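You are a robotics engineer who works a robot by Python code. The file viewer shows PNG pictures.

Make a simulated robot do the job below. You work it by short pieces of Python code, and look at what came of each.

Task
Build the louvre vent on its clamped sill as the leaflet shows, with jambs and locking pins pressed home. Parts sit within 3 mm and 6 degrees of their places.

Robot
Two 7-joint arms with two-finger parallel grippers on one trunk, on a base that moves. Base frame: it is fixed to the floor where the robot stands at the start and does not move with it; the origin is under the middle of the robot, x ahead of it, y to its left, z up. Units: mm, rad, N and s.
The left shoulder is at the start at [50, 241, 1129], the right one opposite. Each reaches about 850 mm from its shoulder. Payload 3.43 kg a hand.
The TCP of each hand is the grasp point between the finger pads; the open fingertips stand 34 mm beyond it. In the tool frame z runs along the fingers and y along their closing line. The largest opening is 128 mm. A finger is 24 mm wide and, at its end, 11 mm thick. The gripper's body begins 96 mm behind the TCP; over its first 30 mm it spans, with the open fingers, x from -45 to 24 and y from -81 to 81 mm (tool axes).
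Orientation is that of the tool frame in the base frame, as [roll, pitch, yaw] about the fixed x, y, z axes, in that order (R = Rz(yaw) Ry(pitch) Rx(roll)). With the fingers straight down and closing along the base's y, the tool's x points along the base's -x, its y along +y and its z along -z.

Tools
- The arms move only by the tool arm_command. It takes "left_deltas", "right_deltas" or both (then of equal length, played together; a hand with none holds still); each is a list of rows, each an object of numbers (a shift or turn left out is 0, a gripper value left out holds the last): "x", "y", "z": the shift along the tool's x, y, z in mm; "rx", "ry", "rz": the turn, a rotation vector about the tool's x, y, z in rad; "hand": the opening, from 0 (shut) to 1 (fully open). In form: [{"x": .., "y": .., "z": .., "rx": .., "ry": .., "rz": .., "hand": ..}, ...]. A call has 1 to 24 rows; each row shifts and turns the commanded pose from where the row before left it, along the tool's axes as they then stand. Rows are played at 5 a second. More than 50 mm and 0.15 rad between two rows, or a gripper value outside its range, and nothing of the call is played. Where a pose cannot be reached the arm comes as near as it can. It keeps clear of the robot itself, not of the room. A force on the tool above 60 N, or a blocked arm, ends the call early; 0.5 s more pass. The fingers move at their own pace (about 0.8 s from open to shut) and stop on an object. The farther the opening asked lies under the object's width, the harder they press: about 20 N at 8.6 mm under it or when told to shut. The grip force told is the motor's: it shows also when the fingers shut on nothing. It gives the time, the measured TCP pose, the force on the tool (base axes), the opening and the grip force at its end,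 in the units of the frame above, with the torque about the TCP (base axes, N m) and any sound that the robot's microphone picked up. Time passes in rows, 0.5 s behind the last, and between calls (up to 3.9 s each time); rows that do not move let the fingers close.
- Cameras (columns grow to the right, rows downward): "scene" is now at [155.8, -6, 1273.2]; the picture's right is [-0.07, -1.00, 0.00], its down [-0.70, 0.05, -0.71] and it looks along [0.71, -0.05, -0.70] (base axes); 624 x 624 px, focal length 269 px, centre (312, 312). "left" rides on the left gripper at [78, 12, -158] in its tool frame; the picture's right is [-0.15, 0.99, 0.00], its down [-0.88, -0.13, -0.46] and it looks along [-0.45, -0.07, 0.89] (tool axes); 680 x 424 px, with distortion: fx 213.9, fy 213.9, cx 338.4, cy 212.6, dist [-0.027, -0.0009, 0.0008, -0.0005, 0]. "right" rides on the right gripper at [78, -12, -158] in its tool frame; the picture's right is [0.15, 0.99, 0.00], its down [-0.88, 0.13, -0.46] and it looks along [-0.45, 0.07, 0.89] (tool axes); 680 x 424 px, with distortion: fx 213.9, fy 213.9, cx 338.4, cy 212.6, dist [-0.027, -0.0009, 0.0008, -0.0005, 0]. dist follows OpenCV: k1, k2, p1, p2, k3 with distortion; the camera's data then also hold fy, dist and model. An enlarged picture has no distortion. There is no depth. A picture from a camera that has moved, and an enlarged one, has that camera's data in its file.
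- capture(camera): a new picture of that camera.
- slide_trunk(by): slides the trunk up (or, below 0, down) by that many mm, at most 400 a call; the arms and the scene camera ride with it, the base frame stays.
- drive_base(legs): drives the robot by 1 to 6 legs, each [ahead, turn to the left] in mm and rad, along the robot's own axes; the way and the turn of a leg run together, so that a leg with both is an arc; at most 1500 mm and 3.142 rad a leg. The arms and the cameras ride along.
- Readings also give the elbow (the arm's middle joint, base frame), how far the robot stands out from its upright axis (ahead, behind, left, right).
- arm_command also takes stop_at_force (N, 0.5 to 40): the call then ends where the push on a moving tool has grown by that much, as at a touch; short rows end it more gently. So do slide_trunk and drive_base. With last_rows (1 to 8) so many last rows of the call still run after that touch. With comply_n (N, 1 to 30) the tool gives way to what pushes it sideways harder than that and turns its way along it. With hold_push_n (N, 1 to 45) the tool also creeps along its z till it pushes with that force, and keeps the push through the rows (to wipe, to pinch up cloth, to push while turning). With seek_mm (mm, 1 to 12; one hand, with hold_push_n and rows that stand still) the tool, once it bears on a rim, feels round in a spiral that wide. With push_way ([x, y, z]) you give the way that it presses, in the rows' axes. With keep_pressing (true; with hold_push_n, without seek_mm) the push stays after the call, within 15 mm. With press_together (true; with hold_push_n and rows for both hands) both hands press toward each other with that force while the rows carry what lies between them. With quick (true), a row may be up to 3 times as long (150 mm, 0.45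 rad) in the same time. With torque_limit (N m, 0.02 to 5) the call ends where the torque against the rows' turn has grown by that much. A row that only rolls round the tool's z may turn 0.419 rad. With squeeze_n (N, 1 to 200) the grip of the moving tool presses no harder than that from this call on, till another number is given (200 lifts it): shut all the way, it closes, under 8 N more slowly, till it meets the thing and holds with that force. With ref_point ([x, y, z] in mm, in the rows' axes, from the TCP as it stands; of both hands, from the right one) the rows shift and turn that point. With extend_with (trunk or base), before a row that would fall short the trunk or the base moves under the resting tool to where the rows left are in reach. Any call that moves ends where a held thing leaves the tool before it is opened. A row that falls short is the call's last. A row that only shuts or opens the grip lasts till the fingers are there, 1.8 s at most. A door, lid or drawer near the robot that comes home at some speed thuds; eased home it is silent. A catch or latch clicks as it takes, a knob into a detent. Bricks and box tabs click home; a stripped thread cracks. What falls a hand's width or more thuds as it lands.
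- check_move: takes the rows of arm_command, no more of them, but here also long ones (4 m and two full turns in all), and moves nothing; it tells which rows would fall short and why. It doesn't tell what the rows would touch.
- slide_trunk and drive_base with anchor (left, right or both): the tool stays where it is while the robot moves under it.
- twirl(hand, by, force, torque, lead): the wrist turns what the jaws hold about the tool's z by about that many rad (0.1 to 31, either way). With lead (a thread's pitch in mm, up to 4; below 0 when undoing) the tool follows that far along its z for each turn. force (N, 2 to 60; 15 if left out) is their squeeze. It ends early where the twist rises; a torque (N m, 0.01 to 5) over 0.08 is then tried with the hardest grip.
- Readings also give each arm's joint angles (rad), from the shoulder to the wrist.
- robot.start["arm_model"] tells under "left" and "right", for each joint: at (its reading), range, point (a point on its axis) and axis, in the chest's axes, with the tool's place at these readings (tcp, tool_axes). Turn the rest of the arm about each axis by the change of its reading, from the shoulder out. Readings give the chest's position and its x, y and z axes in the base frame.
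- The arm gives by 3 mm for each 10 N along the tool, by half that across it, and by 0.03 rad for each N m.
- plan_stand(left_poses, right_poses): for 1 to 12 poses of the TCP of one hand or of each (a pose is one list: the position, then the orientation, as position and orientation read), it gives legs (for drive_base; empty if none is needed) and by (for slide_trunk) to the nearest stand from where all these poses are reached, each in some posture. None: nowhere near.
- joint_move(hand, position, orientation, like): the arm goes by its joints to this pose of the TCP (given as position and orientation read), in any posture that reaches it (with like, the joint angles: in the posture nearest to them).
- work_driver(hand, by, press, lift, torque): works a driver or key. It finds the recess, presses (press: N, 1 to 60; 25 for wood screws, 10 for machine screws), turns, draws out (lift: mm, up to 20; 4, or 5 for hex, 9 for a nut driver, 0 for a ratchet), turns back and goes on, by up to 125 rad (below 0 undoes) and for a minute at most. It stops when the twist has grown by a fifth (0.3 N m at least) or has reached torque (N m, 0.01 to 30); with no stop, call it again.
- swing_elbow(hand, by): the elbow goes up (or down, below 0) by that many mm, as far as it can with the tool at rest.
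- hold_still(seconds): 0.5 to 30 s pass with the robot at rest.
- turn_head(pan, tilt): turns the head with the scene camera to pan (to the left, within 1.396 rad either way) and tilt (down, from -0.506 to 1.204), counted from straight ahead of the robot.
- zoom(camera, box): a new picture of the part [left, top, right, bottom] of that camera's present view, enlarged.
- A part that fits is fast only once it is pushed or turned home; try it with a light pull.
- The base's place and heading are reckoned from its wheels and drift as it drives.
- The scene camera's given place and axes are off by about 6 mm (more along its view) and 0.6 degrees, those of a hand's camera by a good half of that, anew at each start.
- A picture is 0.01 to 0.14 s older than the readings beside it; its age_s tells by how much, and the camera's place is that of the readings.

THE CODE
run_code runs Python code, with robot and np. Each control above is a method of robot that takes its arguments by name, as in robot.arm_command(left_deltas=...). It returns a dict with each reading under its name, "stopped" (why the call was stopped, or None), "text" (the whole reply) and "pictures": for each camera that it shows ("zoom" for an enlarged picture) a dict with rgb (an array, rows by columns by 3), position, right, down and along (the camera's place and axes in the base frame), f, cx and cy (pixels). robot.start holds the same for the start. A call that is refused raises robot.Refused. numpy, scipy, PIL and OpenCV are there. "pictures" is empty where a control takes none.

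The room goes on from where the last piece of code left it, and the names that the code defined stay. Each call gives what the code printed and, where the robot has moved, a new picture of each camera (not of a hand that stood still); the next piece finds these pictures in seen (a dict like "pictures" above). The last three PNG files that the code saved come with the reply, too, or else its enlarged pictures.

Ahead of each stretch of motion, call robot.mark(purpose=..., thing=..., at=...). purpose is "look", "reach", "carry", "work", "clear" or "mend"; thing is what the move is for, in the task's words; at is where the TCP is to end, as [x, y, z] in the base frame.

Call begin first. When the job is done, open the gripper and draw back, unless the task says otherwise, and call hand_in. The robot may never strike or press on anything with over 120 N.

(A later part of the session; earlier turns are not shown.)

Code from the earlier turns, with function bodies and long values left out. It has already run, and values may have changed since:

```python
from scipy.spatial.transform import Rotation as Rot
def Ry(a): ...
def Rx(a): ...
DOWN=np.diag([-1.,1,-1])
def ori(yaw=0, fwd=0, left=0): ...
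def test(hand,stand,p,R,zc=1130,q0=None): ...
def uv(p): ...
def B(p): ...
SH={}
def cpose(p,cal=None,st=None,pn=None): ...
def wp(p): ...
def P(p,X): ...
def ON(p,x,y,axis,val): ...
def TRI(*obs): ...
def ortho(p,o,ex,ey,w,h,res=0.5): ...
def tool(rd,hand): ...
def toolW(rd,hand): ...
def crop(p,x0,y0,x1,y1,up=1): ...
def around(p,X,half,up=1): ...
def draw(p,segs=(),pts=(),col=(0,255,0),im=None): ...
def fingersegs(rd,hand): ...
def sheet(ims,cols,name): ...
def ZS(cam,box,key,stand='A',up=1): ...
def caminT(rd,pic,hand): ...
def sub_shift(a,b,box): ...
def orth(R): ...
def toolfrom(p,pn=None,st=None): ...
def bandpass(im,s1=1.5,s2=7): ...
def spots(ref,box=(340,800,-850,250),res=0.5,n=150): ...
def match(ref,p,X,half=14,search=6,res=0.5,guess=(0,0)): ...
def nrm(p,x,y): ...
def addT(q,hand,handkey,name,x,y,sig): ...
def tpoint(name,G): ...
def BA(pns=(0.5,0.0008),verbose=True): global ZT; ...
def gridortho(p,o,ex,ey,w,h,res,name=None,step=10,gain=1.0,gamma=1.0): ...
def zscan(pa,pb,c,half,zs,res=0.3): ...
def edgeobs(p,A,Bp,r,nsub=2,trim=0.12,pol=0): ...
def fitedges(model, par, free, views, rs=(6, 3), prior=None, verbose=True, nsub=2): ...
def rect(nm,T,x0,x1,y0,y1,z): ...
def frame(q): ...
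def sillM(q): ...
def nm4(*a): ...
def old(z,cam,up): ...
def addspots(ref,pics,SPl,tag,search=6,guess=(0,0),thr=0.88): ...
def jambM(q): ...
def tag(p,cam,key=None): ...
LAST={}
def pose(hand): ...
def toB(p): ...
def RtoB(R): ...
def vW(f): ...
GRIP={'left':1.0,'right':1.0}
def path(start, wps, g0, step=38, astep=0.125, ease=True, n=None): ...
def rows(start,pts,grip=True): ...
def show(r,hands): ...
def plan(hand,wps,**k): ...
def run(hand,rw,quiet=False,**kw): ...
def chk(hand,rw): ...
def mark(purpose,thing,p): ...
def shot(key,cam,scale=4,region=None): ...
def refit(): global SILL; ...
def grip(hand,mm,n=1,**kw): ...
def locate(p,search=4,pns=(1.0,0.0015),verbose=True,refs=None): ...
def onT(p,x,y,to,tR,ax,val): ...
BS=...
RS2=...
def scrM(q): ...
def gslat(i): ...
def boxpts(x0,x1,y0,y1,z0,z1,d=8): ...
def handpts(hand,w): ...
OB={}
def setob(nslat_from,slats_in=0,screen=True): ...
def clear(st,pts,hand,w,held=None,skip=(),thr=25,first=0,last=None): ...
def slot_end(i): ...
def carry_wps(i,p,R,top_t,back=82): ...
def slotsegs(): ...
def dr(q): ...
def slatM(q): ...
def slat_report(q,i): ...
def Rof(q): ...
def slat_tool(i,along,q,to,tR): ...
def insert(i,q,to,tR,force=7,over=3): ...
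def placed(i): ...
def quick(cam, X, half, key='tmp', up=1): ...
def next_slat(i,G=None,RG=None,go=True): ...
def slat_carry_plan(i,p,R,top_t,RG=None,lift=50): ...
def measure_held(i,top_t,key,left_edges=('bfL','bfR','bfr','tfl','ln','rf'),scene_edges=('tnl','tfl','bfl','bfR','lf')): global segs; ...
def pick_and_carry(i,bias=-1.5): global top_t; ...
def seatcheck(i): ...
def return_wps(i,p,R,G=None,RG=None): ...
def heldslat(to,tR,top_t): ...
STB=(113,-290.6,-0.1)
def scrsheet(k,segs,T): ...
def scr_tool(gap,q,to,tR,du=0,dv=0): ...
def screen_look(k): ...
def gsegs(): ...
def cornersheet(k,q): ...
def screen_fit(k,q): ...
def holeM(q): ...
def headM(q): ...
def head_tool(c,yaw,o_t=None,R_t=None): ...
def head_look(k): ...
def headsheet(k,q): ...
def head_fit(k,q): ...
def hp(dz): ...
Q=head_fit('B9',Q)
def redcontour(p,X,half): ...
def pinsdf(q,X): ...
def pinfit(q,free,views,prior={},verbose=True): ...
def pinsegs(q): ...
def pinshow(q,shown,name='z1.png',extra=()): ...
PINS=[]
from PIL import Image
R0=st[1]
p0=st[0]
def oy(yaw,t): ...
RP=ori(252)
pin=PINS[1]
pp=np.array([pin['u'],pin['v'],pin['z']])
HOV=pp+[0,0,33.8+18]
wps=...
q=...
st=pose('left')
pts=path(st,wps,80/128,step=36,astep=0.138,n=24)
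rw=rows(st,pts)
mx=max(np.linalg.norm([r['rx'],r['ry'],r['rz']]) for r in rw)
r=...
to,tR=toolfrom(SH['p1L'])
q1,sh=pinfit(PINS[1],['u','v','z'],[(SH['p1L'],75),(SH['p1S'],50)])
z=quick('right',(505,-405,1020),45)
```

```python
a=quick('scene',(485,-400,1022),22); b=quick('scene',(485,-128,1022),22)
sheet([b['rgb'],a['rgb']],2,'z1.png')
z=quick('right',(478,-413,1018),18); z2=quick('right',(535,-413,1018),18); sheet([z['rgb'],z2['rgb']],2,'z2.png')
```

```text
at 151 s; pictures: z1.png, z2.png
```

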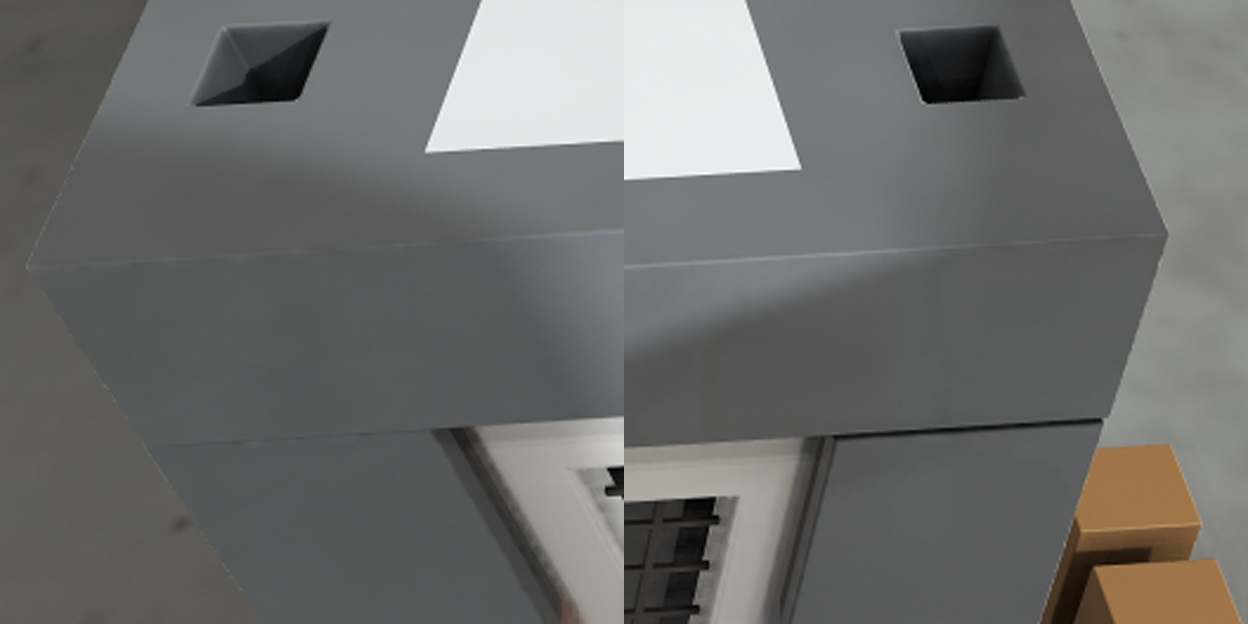

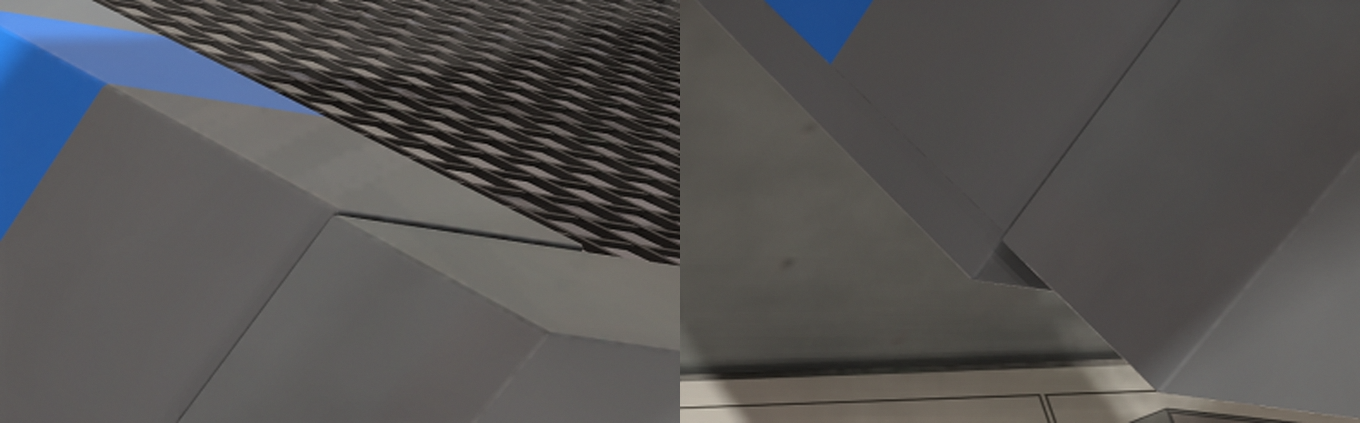

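```python
shot('h3r','right',3,(380,20,680,290)); locate(SH['h3r'])
Q2=fitedges(headM,Q,['u','v','z','yaw','pit','rol'],[(SH['p1S'],nm4('hL','hR')+['labl','labr','labnL','labnR','labfR','labfL','tfR','bnR']),(SH['h3r'],['br','tfR','labr','labnR','labfR']+nm4('hR'))],rs=(3,1.5),prior=dict(yaw=1,pit=1,rol=1))
T=frame(Q2); HL=T(Q2['hx'],Q2['d']/2,0); HR=T(Q2['hx'],-Q2['d']/2,0); print(HL,HR)
G=np.array([q1['u'],q1['v'],q1['z']+33.8-9.0])
st=(to,tR); rw=rows(st,path(st,[(G,RP)],GRIP['left'],step=14,n=3),grip=False)
mark('reach','locking pin',G)
r=run('left',rw+[{'hand':0.0}])
a=quick('left',G-[0,0,30],40); b=quick('scene',G-[0,0,30],20); sheet([a['rgb'],b['rgb']],2,'z1.png')
```

```text
h3r 59 spots, pn [-0.8  -0.16  0.21] [0.32 1.16 1.31] med res 0.08
u 505.87±0.13, v -264.07±0.08, z 1042.67±0.12, yaw 0.06±0.06, pit -0.05±0.24, rol -0.12±0.05 | n 50 med 0.09
   out: [('p1S', 'tfR', 0.5), ('h3r', 'tfR', -0.6)]
[ 497.76 -126.82 1042.38] [ 498.07 -401.34 1042.95]
t 152.9 stopped: None
  left TCP [493.7    6.64 836.74] ypr [-107.87   -0.41   -0.15] F [ 0.29 -0.07 -0.7 ] M [ 0.01 -0.01 -0.01] w 18.4 gf 20.1 q [ 1.7   1.16 -1.91  2.07 -1.64  1.35  2.17]
  | left joints allow a turn about the tool's z of: [5.061, -0.698]
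  | chest position: [172.8, -255.2, 1126.8]
at 153 s; pictures: scene, left, z1.png
```

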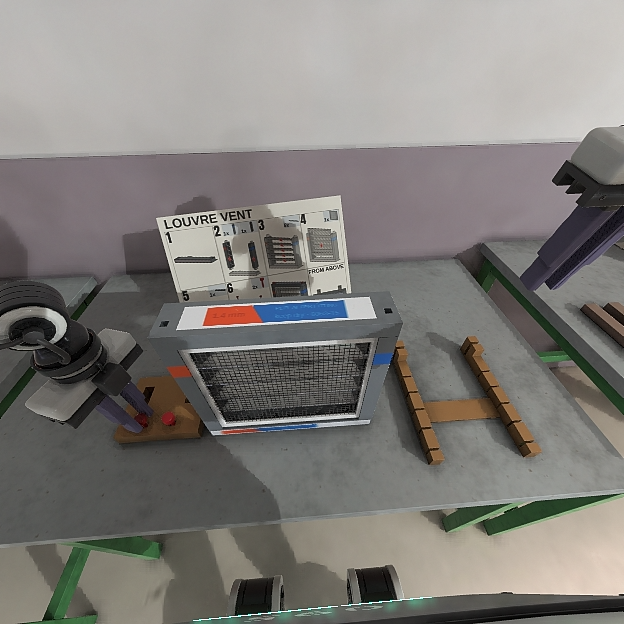

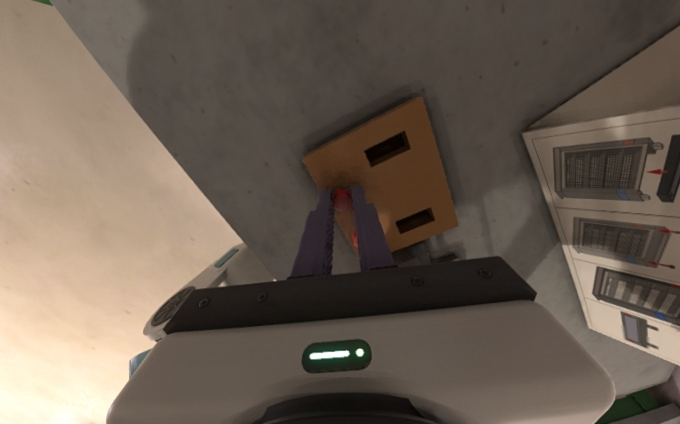

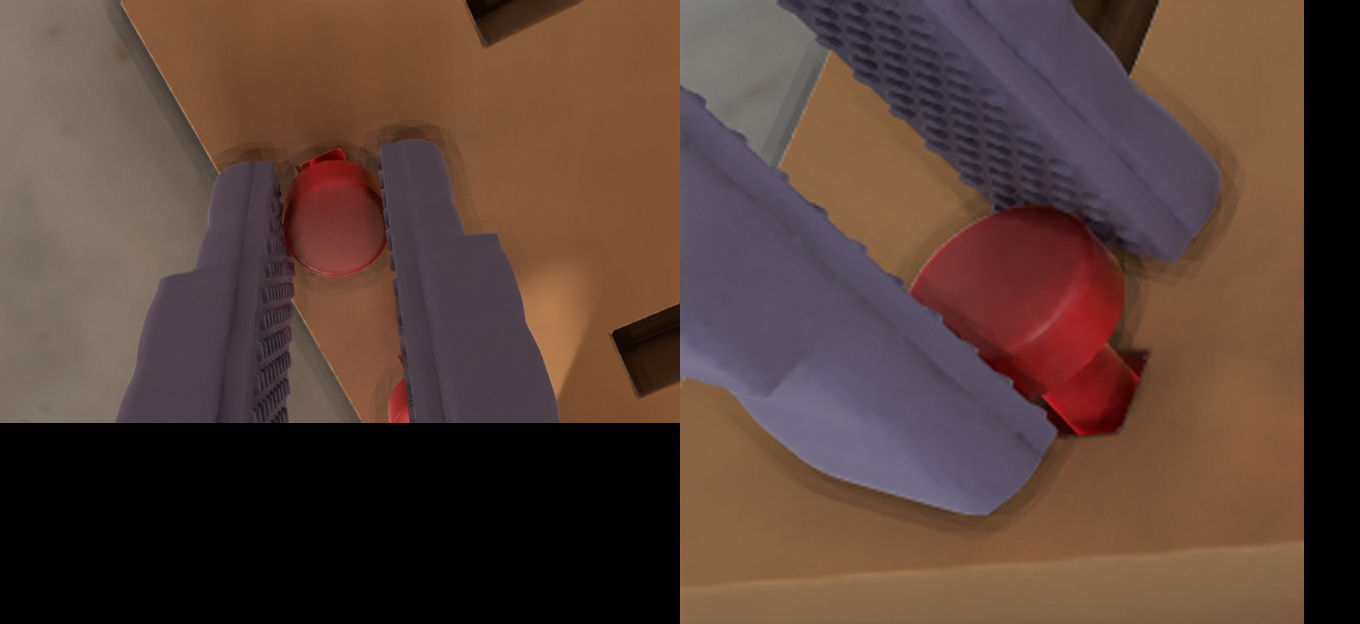

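```python
held=boxpts(-5,5,-5,5,25,75.5,5)
st=pose('left'); p0=st[0]
HOV=HR+[0,0,75+8]
wps=[(p0+[0,0,75],RP,None,25),((496,-22,1158),RP,None,90),(HOV+[0,0,24],RP,None,40),(HOV,RP)]
pts=path(st,wps,0,step=42)
rw=rows(st,pts,grip=False); print(len(rw))
for a in pts: print(a[0].round(1),end=' ')
print()
OB['pins']=(483,507,-55,-33,786,812)
clear(st,pts,'left',19,held=held,thr=60,first=1)
chk('left',rw)
q=np.array(LAST['r']['left_joint angles'])
for a in pts[::2]+[pts[-1]]:
    q,e,er,mg,PP=test('left',STB,a[0],a[1],1130,q0=q); print(q,e,er,mg,PP.ravel())
print(pose('right')[0], LAST['r'].get('right_elbow'))
```

```text
19
[493.7   6.6 850.2] [493.7   6.6 880.6] [493.8   5.3 921.1] [494.2   0.9 961.3] [ 494.5   -3.8 1001.5] [ 494.9   -8.5 1041.8] [ 495.3  -13.7 1081.9] [ 495.7  -28.3 1119.4] [ 496.1  -58.2 1145.9] [ 496.4  -97.2 1155.7] [ 496.6 -137.7 1155.5] [ 496.9 -178.2 1154.7] [ 497.1 -218.7 1153.8] [ 497.3 -259.2 1153. ] [ 497.5 -299.6 1152.1] [ 497.7 -340.1 1151.2] [ 498.  -380.5 1148.7] [ 498.1 -400.2 1135.2] [ 498.1 -401.3 1125.9] 
clear: {'fing/block': (37.7, 1), 'fing/pins': (25.0, 1), 'fing/head': (48.9, 18), 'body/vent': (55.8, 3), 'body/head': (53.4, 3), 'held/table': (21.8, 1), 'held/block': (-3.7, 1), 'held/pins': (33.1, 2), 'held/vent': (32.4, 18), 'held/head': (7.4, 18)}
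19 rows: every row is in reach
[ 1.47  1.2  -1.61  2.11 -1.67  1.47  2.17] 0.0 0.0 0.41 [181. 523. -14. 379. 299. -44.]
[ 1.76  1.19 -1.69  2.11 -1.49  1.58  2.17] 0.0 0.0 0.4 [181. 522.  22. 380. 297.  27.]
[ 2.06  1.13 -1.77  2.05 -1.28  1.69  2.18] 0.0 0.0 0.32 [186. 512.  67. 381. 288. 108.]
[ 2.29  1.02 -1.83  1.92 -1.1   1.79  2.16] 0.0 0.0 0.22 [188. 495. 114. 382. 278. 188.]
[ 2.43  0.83 -1.85  1.77 -0.94  1.82  2.2 ] 0.0 0.0 0.19 [200. 456. 166. 383. 233. 252.]
[ 2.44  0.61 -1.84  1.7  -0.85  1.73  2.31] 0.0 0.0 0.27 [226. 402. 200. 383. 154. 262.]
[ 2.43  0.38 -1.84  1.59 -0.78  1.65  2.4 ] 0.0 0.0 0.35 [247. 337. 221. 384.  73. 260.]
[ 2.41  0.14 -1.82  1.41 -0.74  1.62  2.44] 0.0 0.0 0.38 [260. 264. 228. 385.  -8. 258.]
[ 2.36 -0.12 -1.78  1.14 -0.73  1.65  2.47] 0.0 0.0 0.28 [267. 185. 215. 385. -89. 255.]
[ 2.32 -0.17 -1.78  1.12 -0.77  1.62  2.5 ] 0.0 0.0 0.23 [ 274.  168.  202.  385. -110.  232.]
[ 2.32 -0.17 -1.78  1.12 -0.77  1.62  2.5 ] 0.0 0.0 0.23 [ 274.  168.  202.  385. -110.  232.]
[ 519.4  -609.79 1085.97] [454.4, -712.5, 1230.0]
at 153 s; pictures: scene
```

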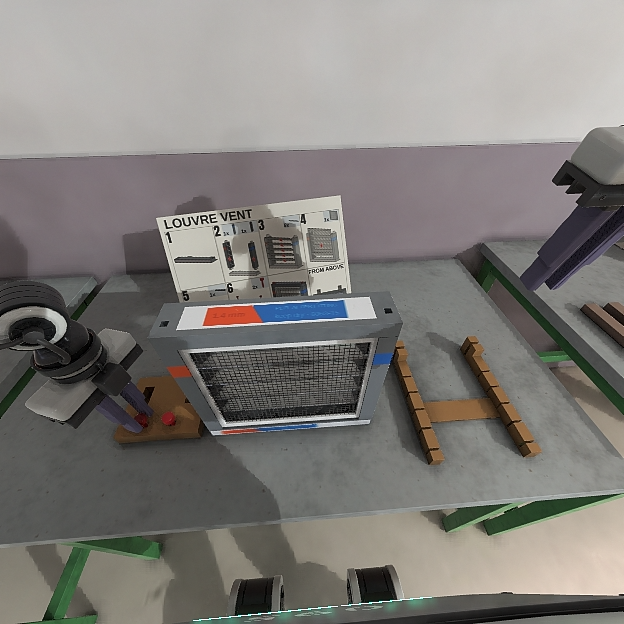

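```python
shot('p1G','left',4); locate(SH['p1G']); to,tR=toolfrom(SH['p1G']); print(to,Rot.from_matrix(tR@DOWN).as_euler('zyx',degrees=True))
qg,sh=pinfit(q1,['u','v','z'],[(SH['p1G'],75),(shot('p1Gs','scene',4,(100,370,220,470)),50)]); print('pin top in tool',tR.T@(np.array([qg['u'],qg['v'],qg['z']])-to))
p0=G.copy(); st=(p0,tR)
wps=[(p0+[0,0,75],RP,None,25),((496,-22,1158),RP,None,90),(HOV+[0,0,24],RP,None,40),(HOV,RP)]
rw=rows(st,path(st,wps,0,step=42),grip=False)
mark('carry','locking pin',HOV)
r=run('left',rw)
```

```text
p1G 9 spots, pn [ 2.17 -0.45 -0.72] [-0.24 -0.5  -0.33] med res 0.08
[495.73   5.63 836.03] [-107.89   -0.43   -0.17]
{'u': 495.73, 'v': 5.18, 'z': 810.31} n 262 med 0.51 inl 0.50
pin top in tool [-0.42 -0.07 25.72]
t 157.1 stopped: None
  left TCP [ 496.84 -402.3  1123.19] ypr [-107.97    0.03    0.03] F [ 0.03  0.51 -0.2 ] M [ 0.01 -0.    0.  ] w 18.4 gf 19.5 q [ 2.22 -0.17 -1.66  1.1  -0.92  1.69  2.54]
  | left joints allow a turn about the tool's z of: [5.585, -0.524]
  | chest position: [172.3, -255.9, 1130.0]
at 157 s; pictures: scene, left, 887_zoom.png, 888_zoom.png, 889_zoom.png
```

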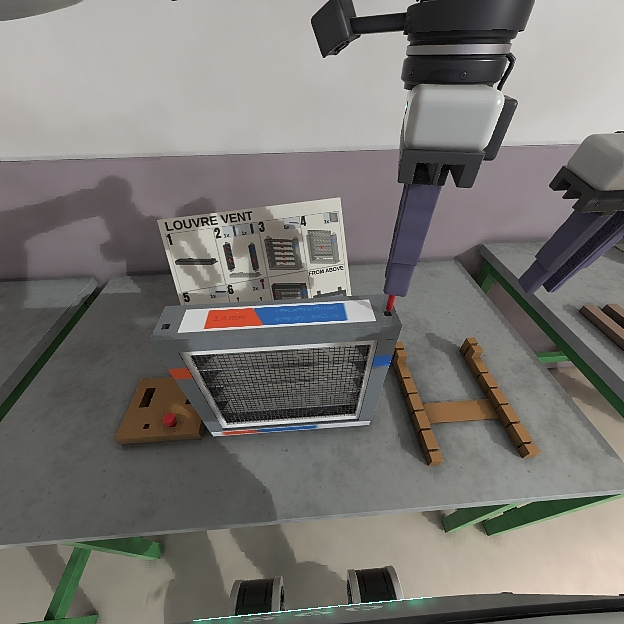

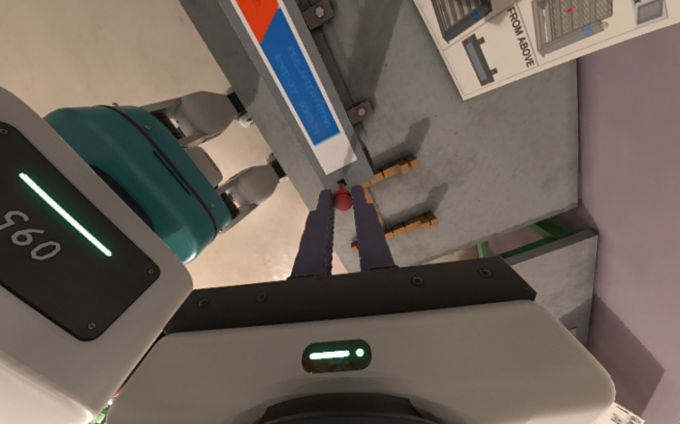

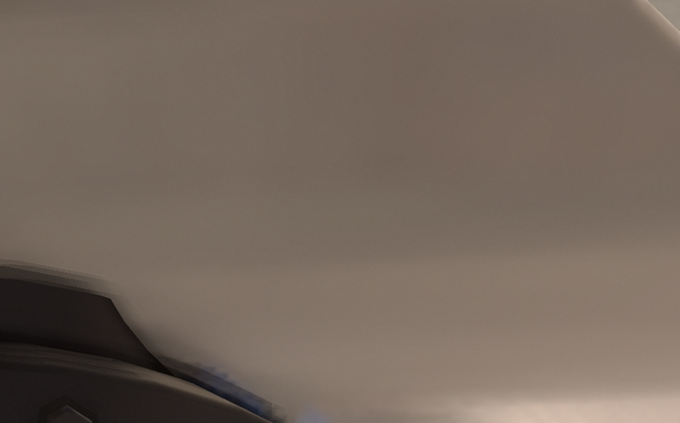

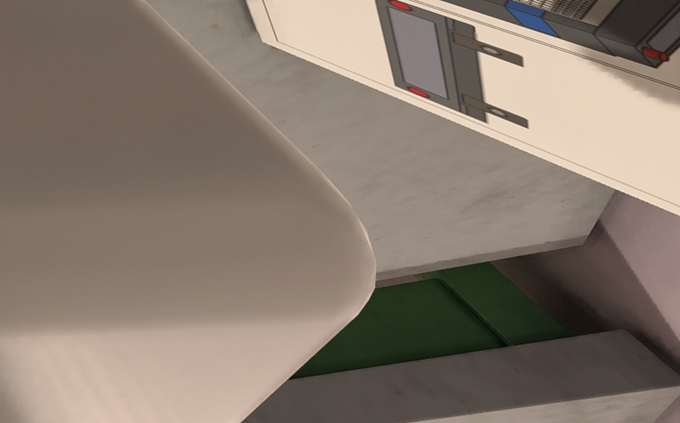

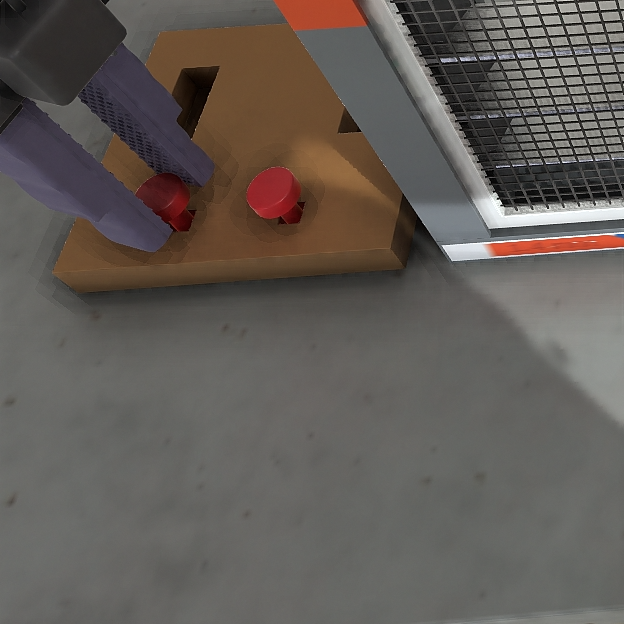

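```python
def pinlook(k,H,right=True):
    shot(k+'s','scene',4,(110,240,460,470)); shot(k+'l','left',4,(210,0,600,280))
    if right: shot(k+'r','right',4,(380,20,680,290))
    for c in 'slr'[:3 if right else 2]: locate(SH[k+c])
    return toolfrom(SH[k+'l'])
to,tR=pinlook('a1',HR); print(to,Rot.from_matrix(tR@DOWN).as_euler('zyx',degrees=True))
top=to+tR@[-0.4,0,25.6]
qa=dict(q1,u=top[0],v=top[1],z=top[2],pit=0,rol=0)
hs=[headM(Q2)[n] for n in nm4('hR')]
ims=[]
for c,h in (('s',70),('l',70),('r',100)):
    z=around(SH['a1'+c],HR+[0,0,25],h,300/h); ims.append(draw(z,hs,col=(255,0,255),im=draw(z,pinsegs(qa))))
sheet(ims,3,'z1.png')
```

```text
a1s 41 spots, pn [-0.02  0.05  0.17] [0.19 0.05 0.24] med res 0.05
a1l 36 spots, pn [ 1.31  1.12 -0.06] [1.14 0.5  1.05] med res 0.07
a1r 52 spots, pn [-0.86 -0.05 -0.15] [0.5  0.97 1.52] med res 0.08
[ 498.42 -401.38 1123.04] [-107.91    0.05    0.1 ]
at 157 s; pictures: z1.png
```

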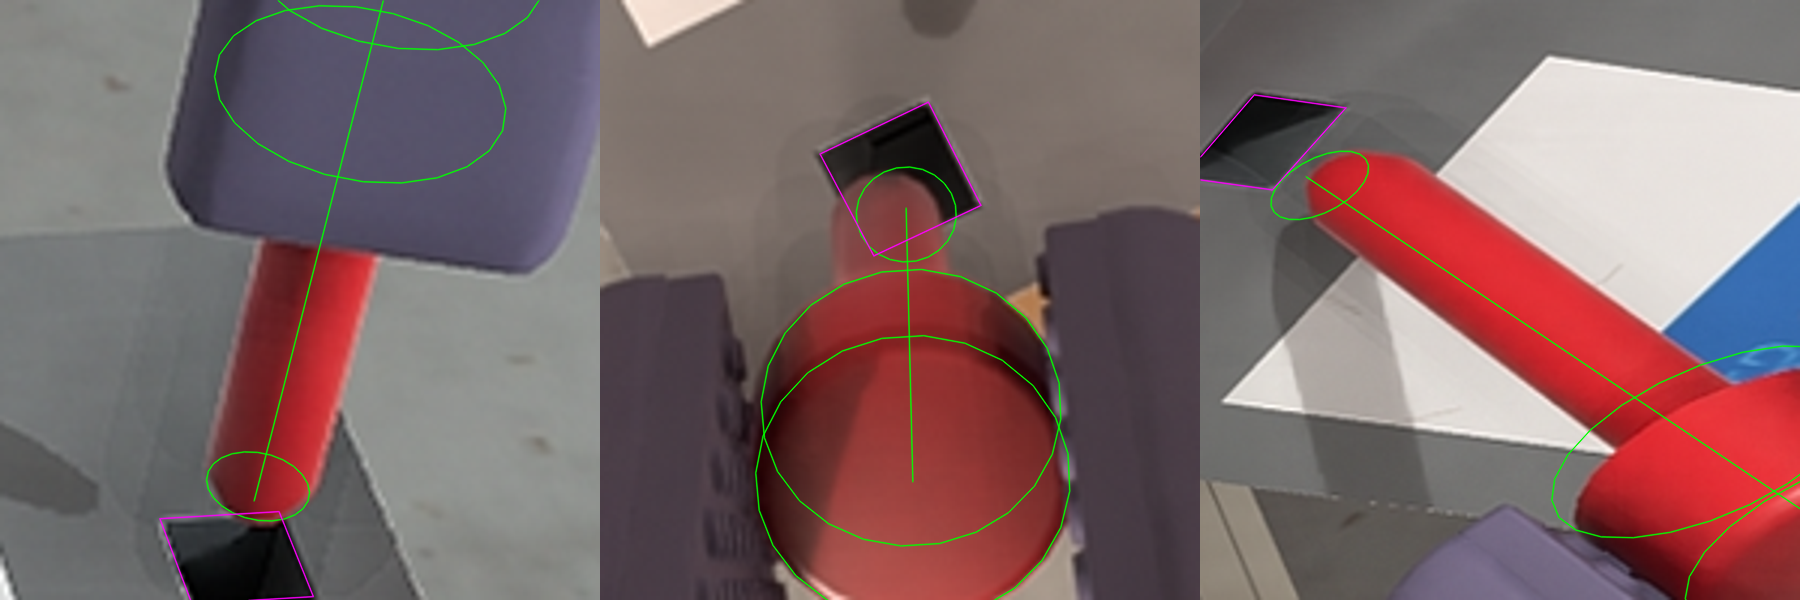

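```python
def mkpinM(pics,spans):
    cams={c:cpose(p)[0] for c,p in pics.items()}
    def M(q):
        T=frame(q); ax=T(0,0,1)-T(0,0,0); out={}
        for c,o in cams.items():
            for nm,rad,(z0,z1) in spans[c]:
                rad=q[rad]; mid=T(0,0,(z0+z1)/2); d=mid-o; d-=ax*(d@ax); D=np.linalg.norm(d); d/=D; n=np.cross(ax,d); s=rad/D
                for sg,t in ((1,'a'),(-1,'b')):
                    off=rad*(sg*n*np.sqrt(1-s*s)-d*s); out[c+nm+t]=(T(0,0,z0)+off,T(0,0,z1)+off)
        return out
    return M
pics={c:SH['a1'+c] for c in 'slr'}
spans=dict(s=[('1','r',(-42,-33)),('2','r',(-33,-23))],r=[('1','r',(-42,-30)),('2','r',(-30,-18)),('h','R',(-9,-2))],l=[('1','r',(-44,-36))])
M=mkpinM(pics,spans)
qb=dict(qa,pit=1.8,r=4.0,R=9.7,z=qa['z']+0.5)
views=[(pics[c],[k for k in M(qb) if k[0]==c]) for c in 'slr']
qb=fitedges(M,qb,['u','v','pit','rol','r','R'],views,rs=(6,3),prior=dict(u=1,v=1))
ims=[]
for c,h in (('s',70),('l',70),('r',120)):
    z=around(SH['a1'+c],HR+[0,0,25],h,300/h); ims.append(draw(z,hs,col=(255,0,255),im=draw(z,pinsegs(qb)+[v for k,v in M(qb).items() if k[0]==c])))
sheet(ims,3,'z1.png'); print(frame(qb)(0,0,-47),HR)
```

```text
u 498.63±0.22, v -401.57±0.49, pit 2.27±0.39, rol 0.31±0.83, r 3.87±0.05, R 9.36±0.11 | n 24 med 0.07
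   out: []
[ 496.77 -401.31 1050.98] [ 498.07 -401.34 1042.95]
at 157 s; pictures: z1.png
```

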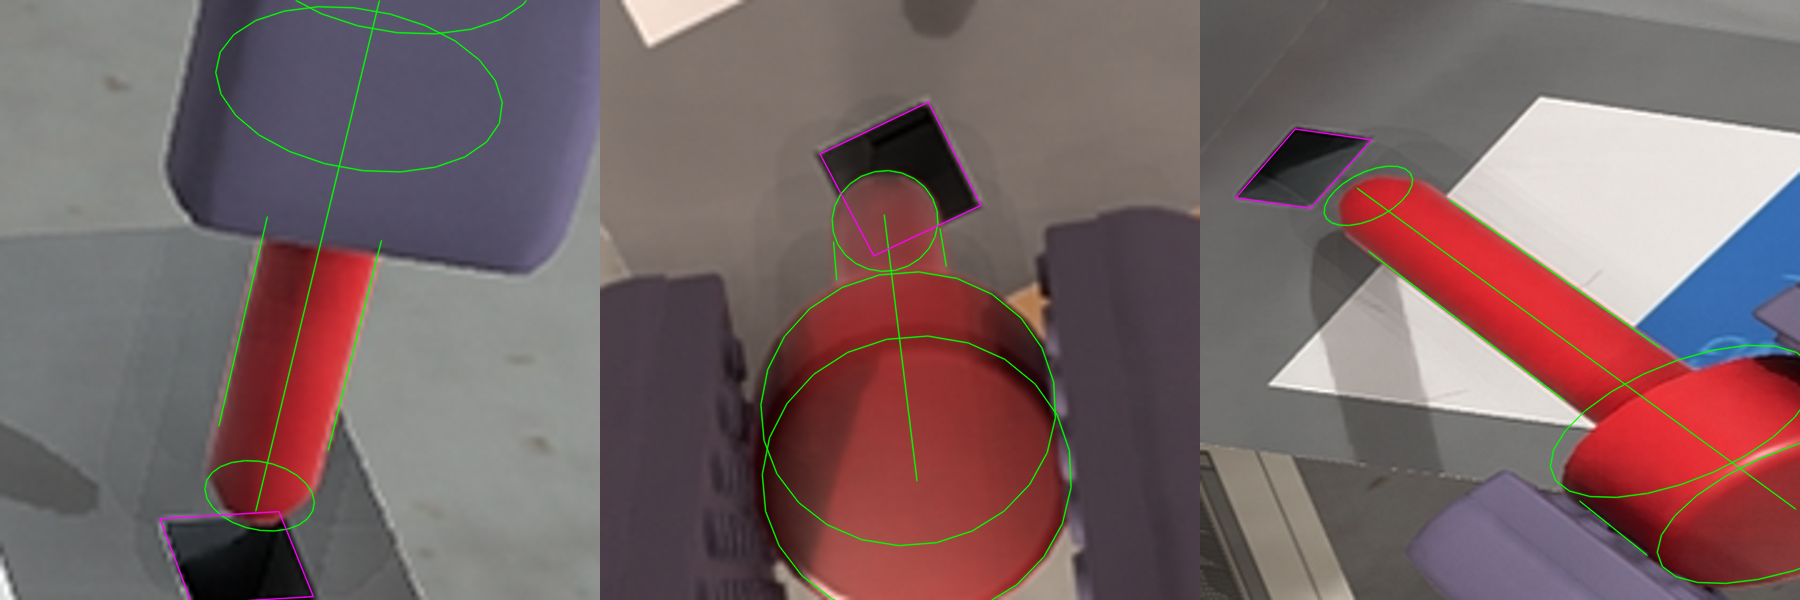

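```python
T=frame(qb); top=T(0,0,0); tip=T(0,0,-47)
dR=Rx(-0.15)@Ry(-2.0); tip2=top+dR@(tip-top); sh=np.r_[(HR-tip2)[:2],0]
R1=dR@tR; p1=top+dR@(to-top)+sh; print(p1,to,top+sh)
pts=[(p1+[0,0,-0.5],R1,0),(p1+[0,0,-2.5],R1,0)]+[(p1+[0,0,-z],R1,0) for z in np.arange(6,42,5)]
rw=rows((to,tR),pts,grip=False)
mark('carry','locking pin',p1+[0,0,-41])
r=run('left',rw,stop_at_force=6)
a=quick('right',HR+[0,0,12],25); b=quick('scene',HR+[0,0,12],20); sheet([a['rgb'],b['rgb']],2,'z1.png')
```

```text
[ 497.21 -401.23 1123.02] [ 498.42 -401.38 1123.04] [ 498.29 -401.48 1097.94]
t 159.6 stopped: stopped in row 10 (left hand): the force on the tool changed by as much as was asked; the commanded pose now lies on the row's line, as far along as the tool got
  left TCP [ 496.81 -401.19 1093.49] ypr [-108.1    -1.73    0.01] F [-0.34  0.7  -0.7 ] M [ 0.02 -0.03 -0.01] w 18.4 gf 19.5 q [ 2.19 -0.14 -1.68  1.22 -0.95  1.6   2.59]
  | left joints allow a turn about the tool's z of: [5.585, -0.698]
  | chest position: [172.4, -255.9, 1129.9]
  | stopped in row 10 (left hand): the force on the tool changed by as much as was asked; the commanded pose now lies on the row's line, as far along as the tool got
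at 160 s; pictures: scene, left, z1.png
```

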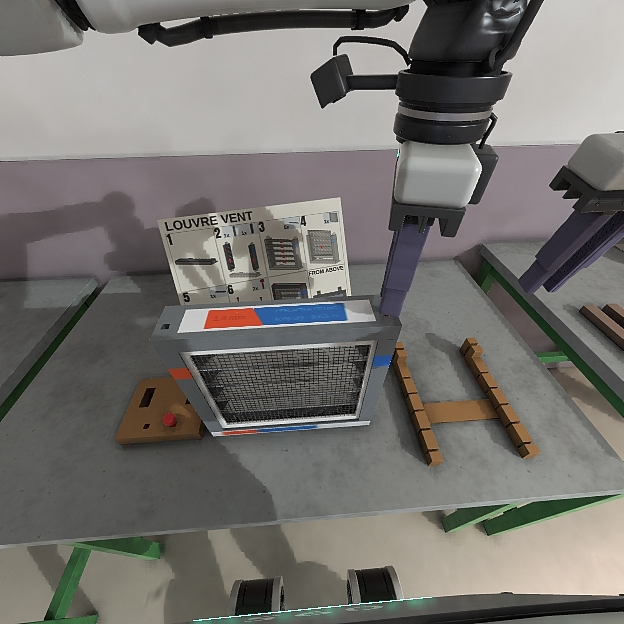

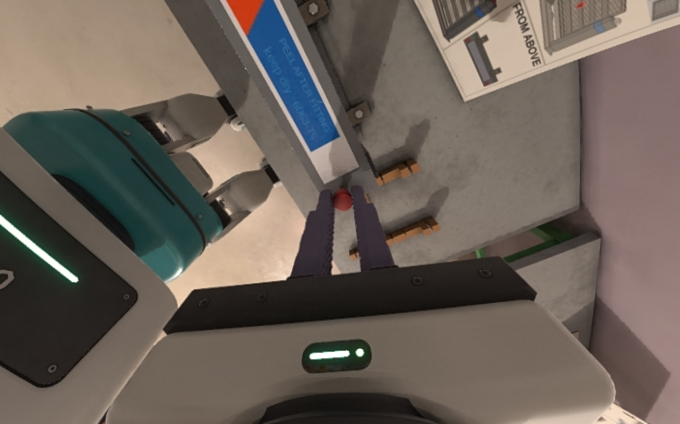

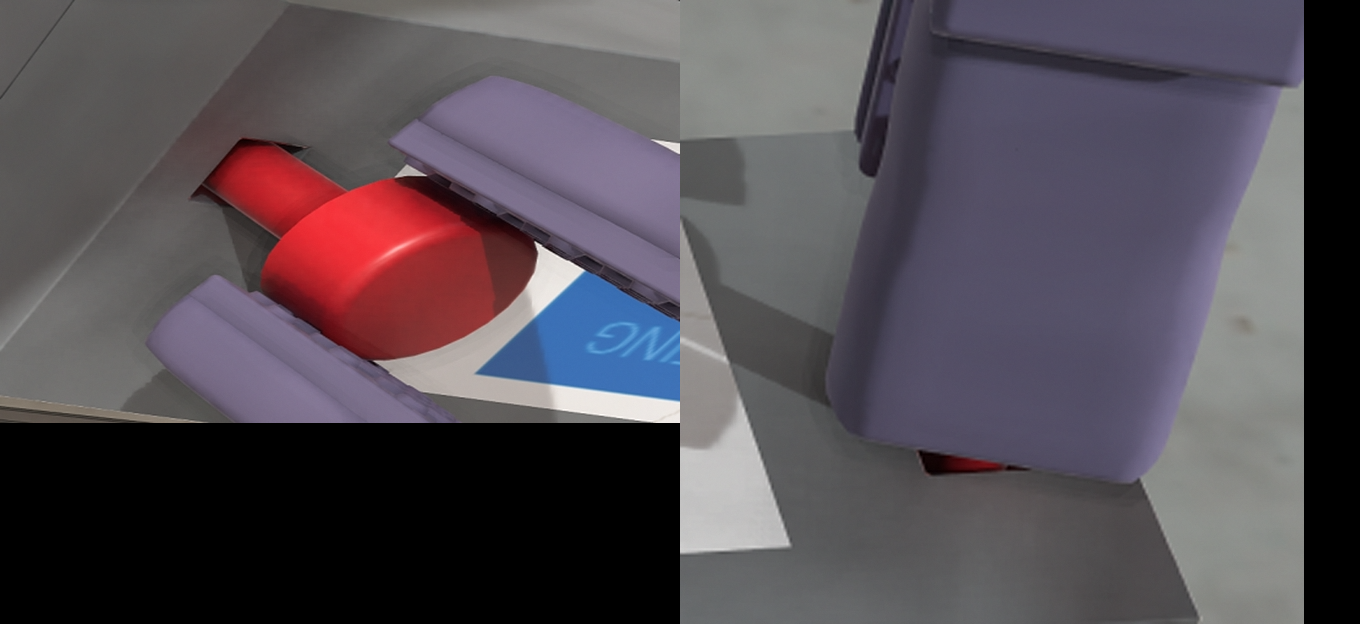

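```python
print(BS, RS2)
to,tR=pinlook('a2',HR); print(to,Rot.from_matrix(tR@DOWN).as_euler('zyx',degrees=True))
print([k for k in SH][-40:])
def circ(q,z,rad,n=24):
    T=frame(q); c=[T(rad*np.cos(t),rad*np.sin(t),z) for t in np.linspace(0,2*np.pi,n+1)]; return list(zip(c[:-1],c[1:]))
top=to+tR@[-0.4,0,25.1]
qc=dict(qb,u=top[0],v=top[1],z=top[2],pit=0,rol=0,T=10,R=9.6)
ims=[]
for c,h in (('l',70),('r',100)):
    z=around(SH['a2'+c],HR+[0,0,15],h,350/h); ims.append(draw(z,hs,col=(255,0,255),im=draw(z,pinsegs(qc))))
sheet(ims,2,'z1.png')
z=around(SH['a1l'],HR,25,14); z=dict(z,rgb=(np.clip(z['rgb']/110.,0,1)**0.6*255).astype(np.uint8))
jh=[jambM(BS)[n] for n in nm4('h')]
sheet([z['rgb'],draw(z,hs,col=(255,0,255),im=draw(z,jh))],2,'z2.png')
```

```text
{'u': np.float64(508.63343819767135), 'v': np.float64(-401.1125804615839), 'z': np.float64(1017.6765451827324), 'yaw': np.float64(-0.0192456201757007), 'pit': np.float64(0.077720395003971), 'rol': np.float64(0.048089720244891825), 'D': 65.4, 'W': 24.7, 'H': 231.5, 'hu': -11.0, 'hw': 9, 'c1': -32.9, 'c2': -57.9} {'u': np.float64(508.73750469954024), 'v': np.float64(-126.65958292429303), 'z': np.float64(1017.8009860242231), 'yaw': np.float64(-0.2602508225204627), 'pit': np.float64(-0.010187560685214658), 'rol': np.float64(-0.023445523128335182), 'D': 65.4, 'W': 24.7, 'H': 231.5, 'hu': -11.0, 'hw': 9, 'c1': -32.9, 'c2': -57.9}
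a2s 42 spots, pn [-0.04  0.05  0.15] [ 0.17 -0.03  0.21] med res 0.05
a2l 24 spots, pn [-0.02  0.47 -0.13] [-0.62  0.22 -0.64] med res 0.06
a2r 50 spots, pn [-0.63 -0.   -0.01] [0.34 1.4  1.48] med res 0.08
[ 496.8  -400.8  1093.41] [-108.13   -1.71   -0.03]
['A16r', 'A16l', 'A17s', 'A17l', 'A17r', 'B0s', 'B0r', 'B0l', 'B1r', 'B2s', 'B2r', 'B2l', 'B3s', 'B3r', 'B3l', 'B4s', 'B4r', 'B4l', 'B5s', 'B5l', 'B6l', 'B7l', 'B7s', 'B8s', 'B8l', 'B8r', 'B9s', 'B9l', 'B9r', 'p1L', 'p1S', 'h3r', 'p1G', 'p1Gs', 'a1s', 'a1l', 'a1r', 'a2s', 'a2l', 'a2r']
at 160 s; pictures: z1.png, z2.png
```

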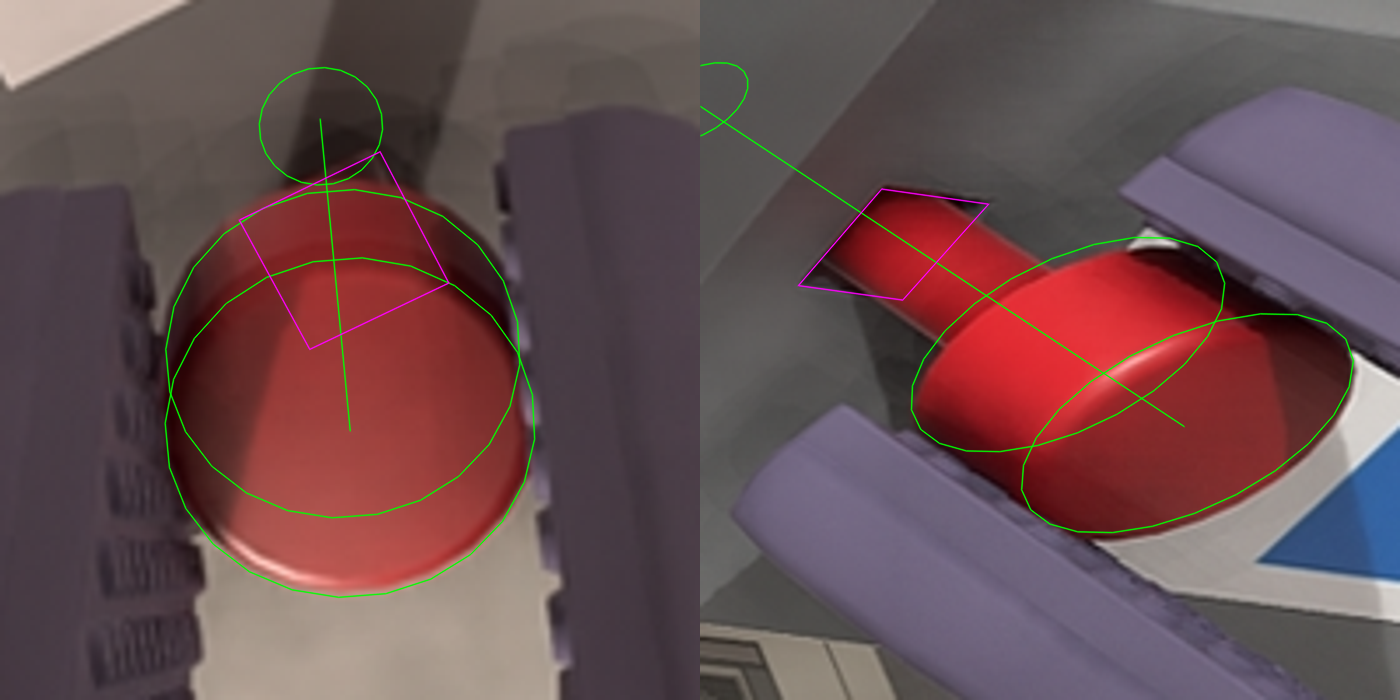

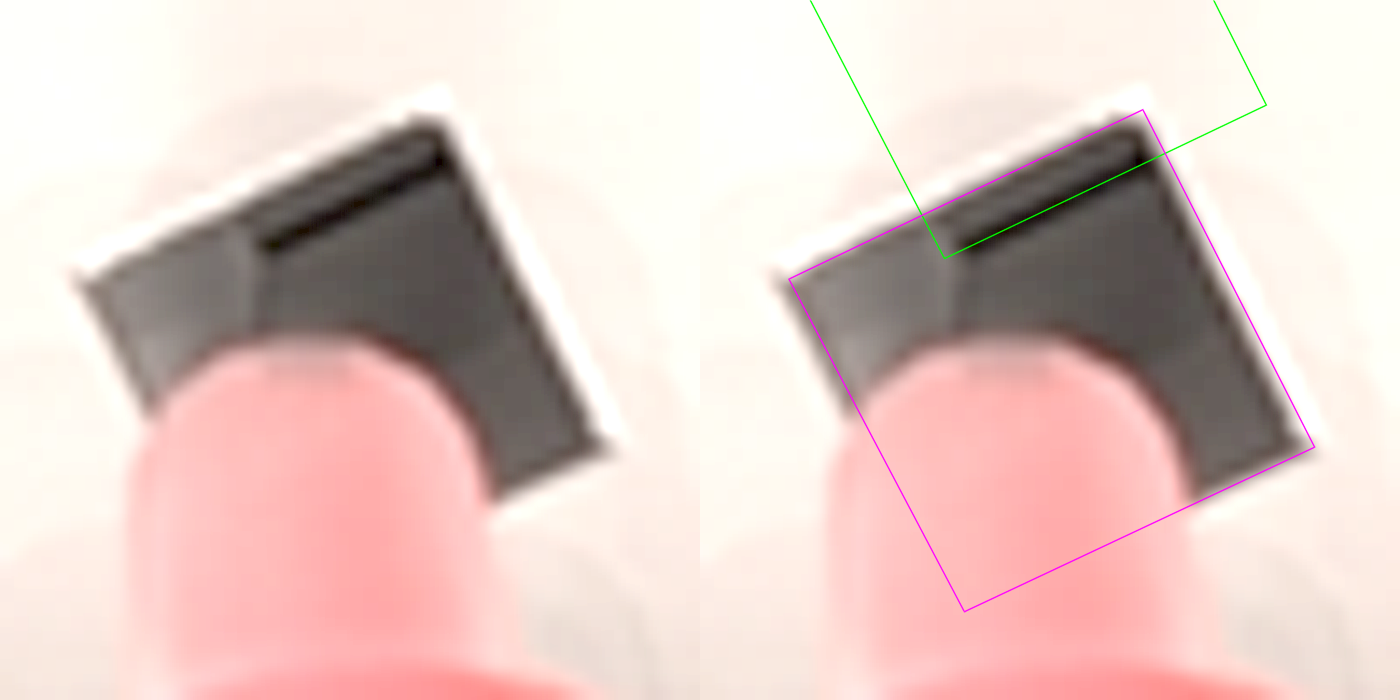

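```python
tipp=frame(qb)(0,0,-46)
ims=[around(SH['a1r'],tipp,30,8)['rgb'],around(SH['a1s'],tipp,24,10)['rgb'],around(SH['a1l'],tipp,24,10)['rgb']]
sheet(ims,3,'z1.png')
zr=quick('right',HR+[0,0,14],20,key='a2r'); zl=quick('left',HR+[0,0,22],20,key='a2l')
def pinM2(pics,spans,arcs):
    M0=mkpinM(pics,spans)
    def M(q):
        out=M0(q); T=frame(q)
        for c,lst in arcs.items():
            for nm,z,rad,angs in lst:
                for a in angs:
                    A,B=np.radians([a-7,a+7]); rr=(q['R']+rad)*1.005; zz=-q['T']+z if nm=='b' else z
                    out['%s%s%d'%(c,nm,a)]=(T(rr*np.cos(A),rr*np.sin(A),zz),T(rr*np.cos(B),rr*np.sin(B),zz))
        return out
    return M
pics2=dict(r=zr,l=zl)
M=pinM2(pics2,dict(r=[('1','r',(-24.5,-16)),('h','R',(-9,-1.5))],l=[('h','R',(-9,-1.5))]),dict(r=[('t',-.2,-.2,(50,75,100,125)),('b',.2,-.2,(235,260,285,310))],l=[('t',-.2,-.2,(215,235,255,275,295)),('b',.2,-.2,(30,55,80,105))]))
qc=dict(qc,z=qc['z']-0.3,R=9.5,r=3.9)
views=[(pics2[c],[k for k in M(qc) if k[0]==c and k not in ('rha','lha','lhb')]) for c in 'rl']
qd=fitedges(M,qc,['u','v','z','pit','rol','R','T','r'],views,rs=(6,3),prior=dict(u=1,v=1,z=1,T=.5,R=.3,r=.1),nsub=1)
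sheet([draw(pics2[c],hs,col=(255,0,255),im=draw(pics2[c],[M(qd)[k] for k in ks])) for c,(p,ks) in zip('rl',views)],2,'z2.png')
print(frame(qd)(0,0,-25),frame(qd)(0,0,-50))
```

```text
u 497.91±0.20, v -400.66±0.23, z 1068.72±0.23, pit -0.16±1.06, rol 0.06±2.15, R 9.79±0.11, T 10.14±0.45, r 3.94±0.09 | n 20 med 0.06
   out: []
[ 497.98 -400.64 1043.72] [ 498.05 -400.61 1018.72]
at 160 s; pictures: z1.png, z2.png
```

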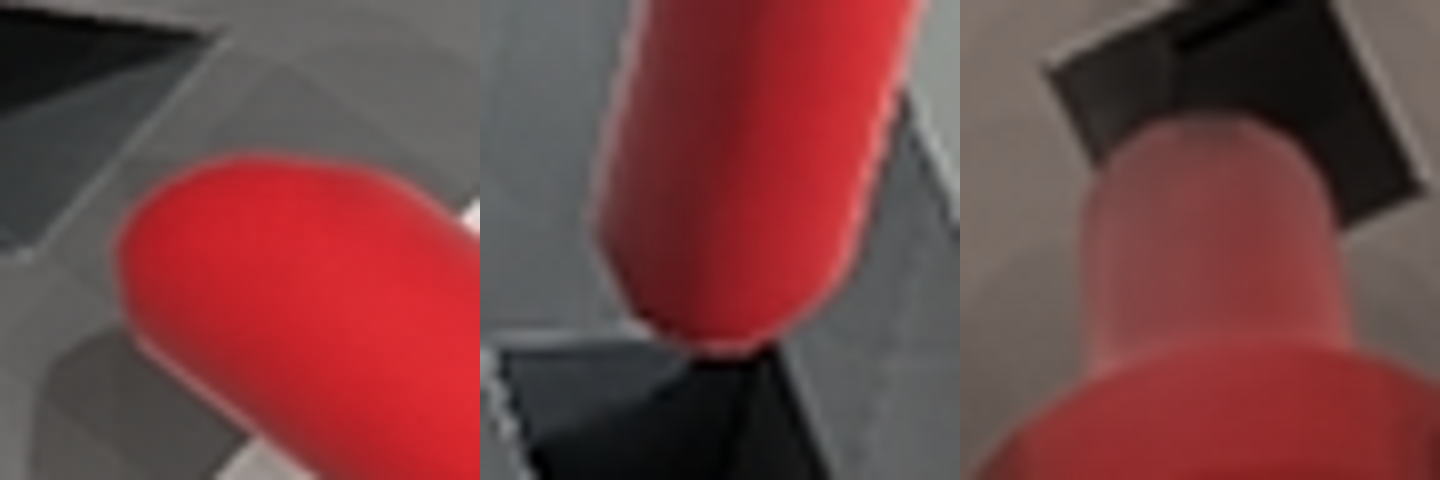

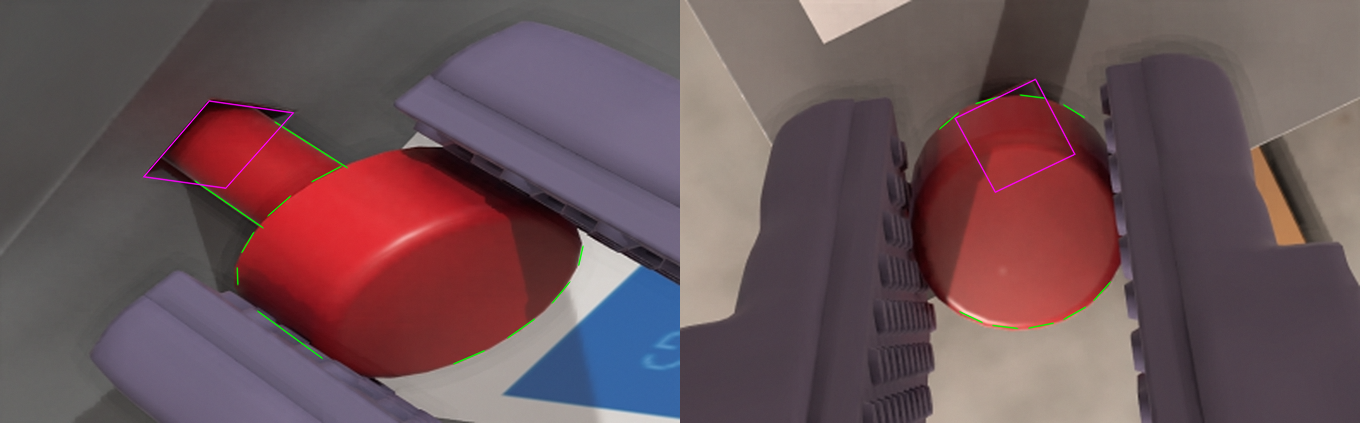

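```python
p1=to+[-0.1,-0.4,0]
pts=[(p1+[0,0,-z],tR,0) for z in (1.5,4,7,10,13,16,19,22,25,27)]
mark('work','locking pin',p1+[0,0,-15.7])
r=run('left',rows((to,tR),pts,grip=False),stop_at_force=28)
a=quick('right',HR+[0,0,6],22); b=quick('scene',HR+[0,0,6],20); sheet([a['rgb'],b['rgb']],2,'z1.png')
```

```text
t 161.8 stopped: None
  left TCP [ 495.54 -400.83 1076.48] ypr [-108.13   -1.77   -0.33] F [ 0.66  0.56 20.2 ] M [ 0.07  0.13 -0.01] w 18.5 gf 20.0 q [ 2.17 -0.13 -1.7   1.26 -0.97  1.56  2.61]
  | left joints allow a turn about the tool's z of: [5.76, -0.524]
  | chest position: [171.7, -254.9, 1131.5]
  | heard: snap
at 162 s; pictures: scene, left, z1.png
```

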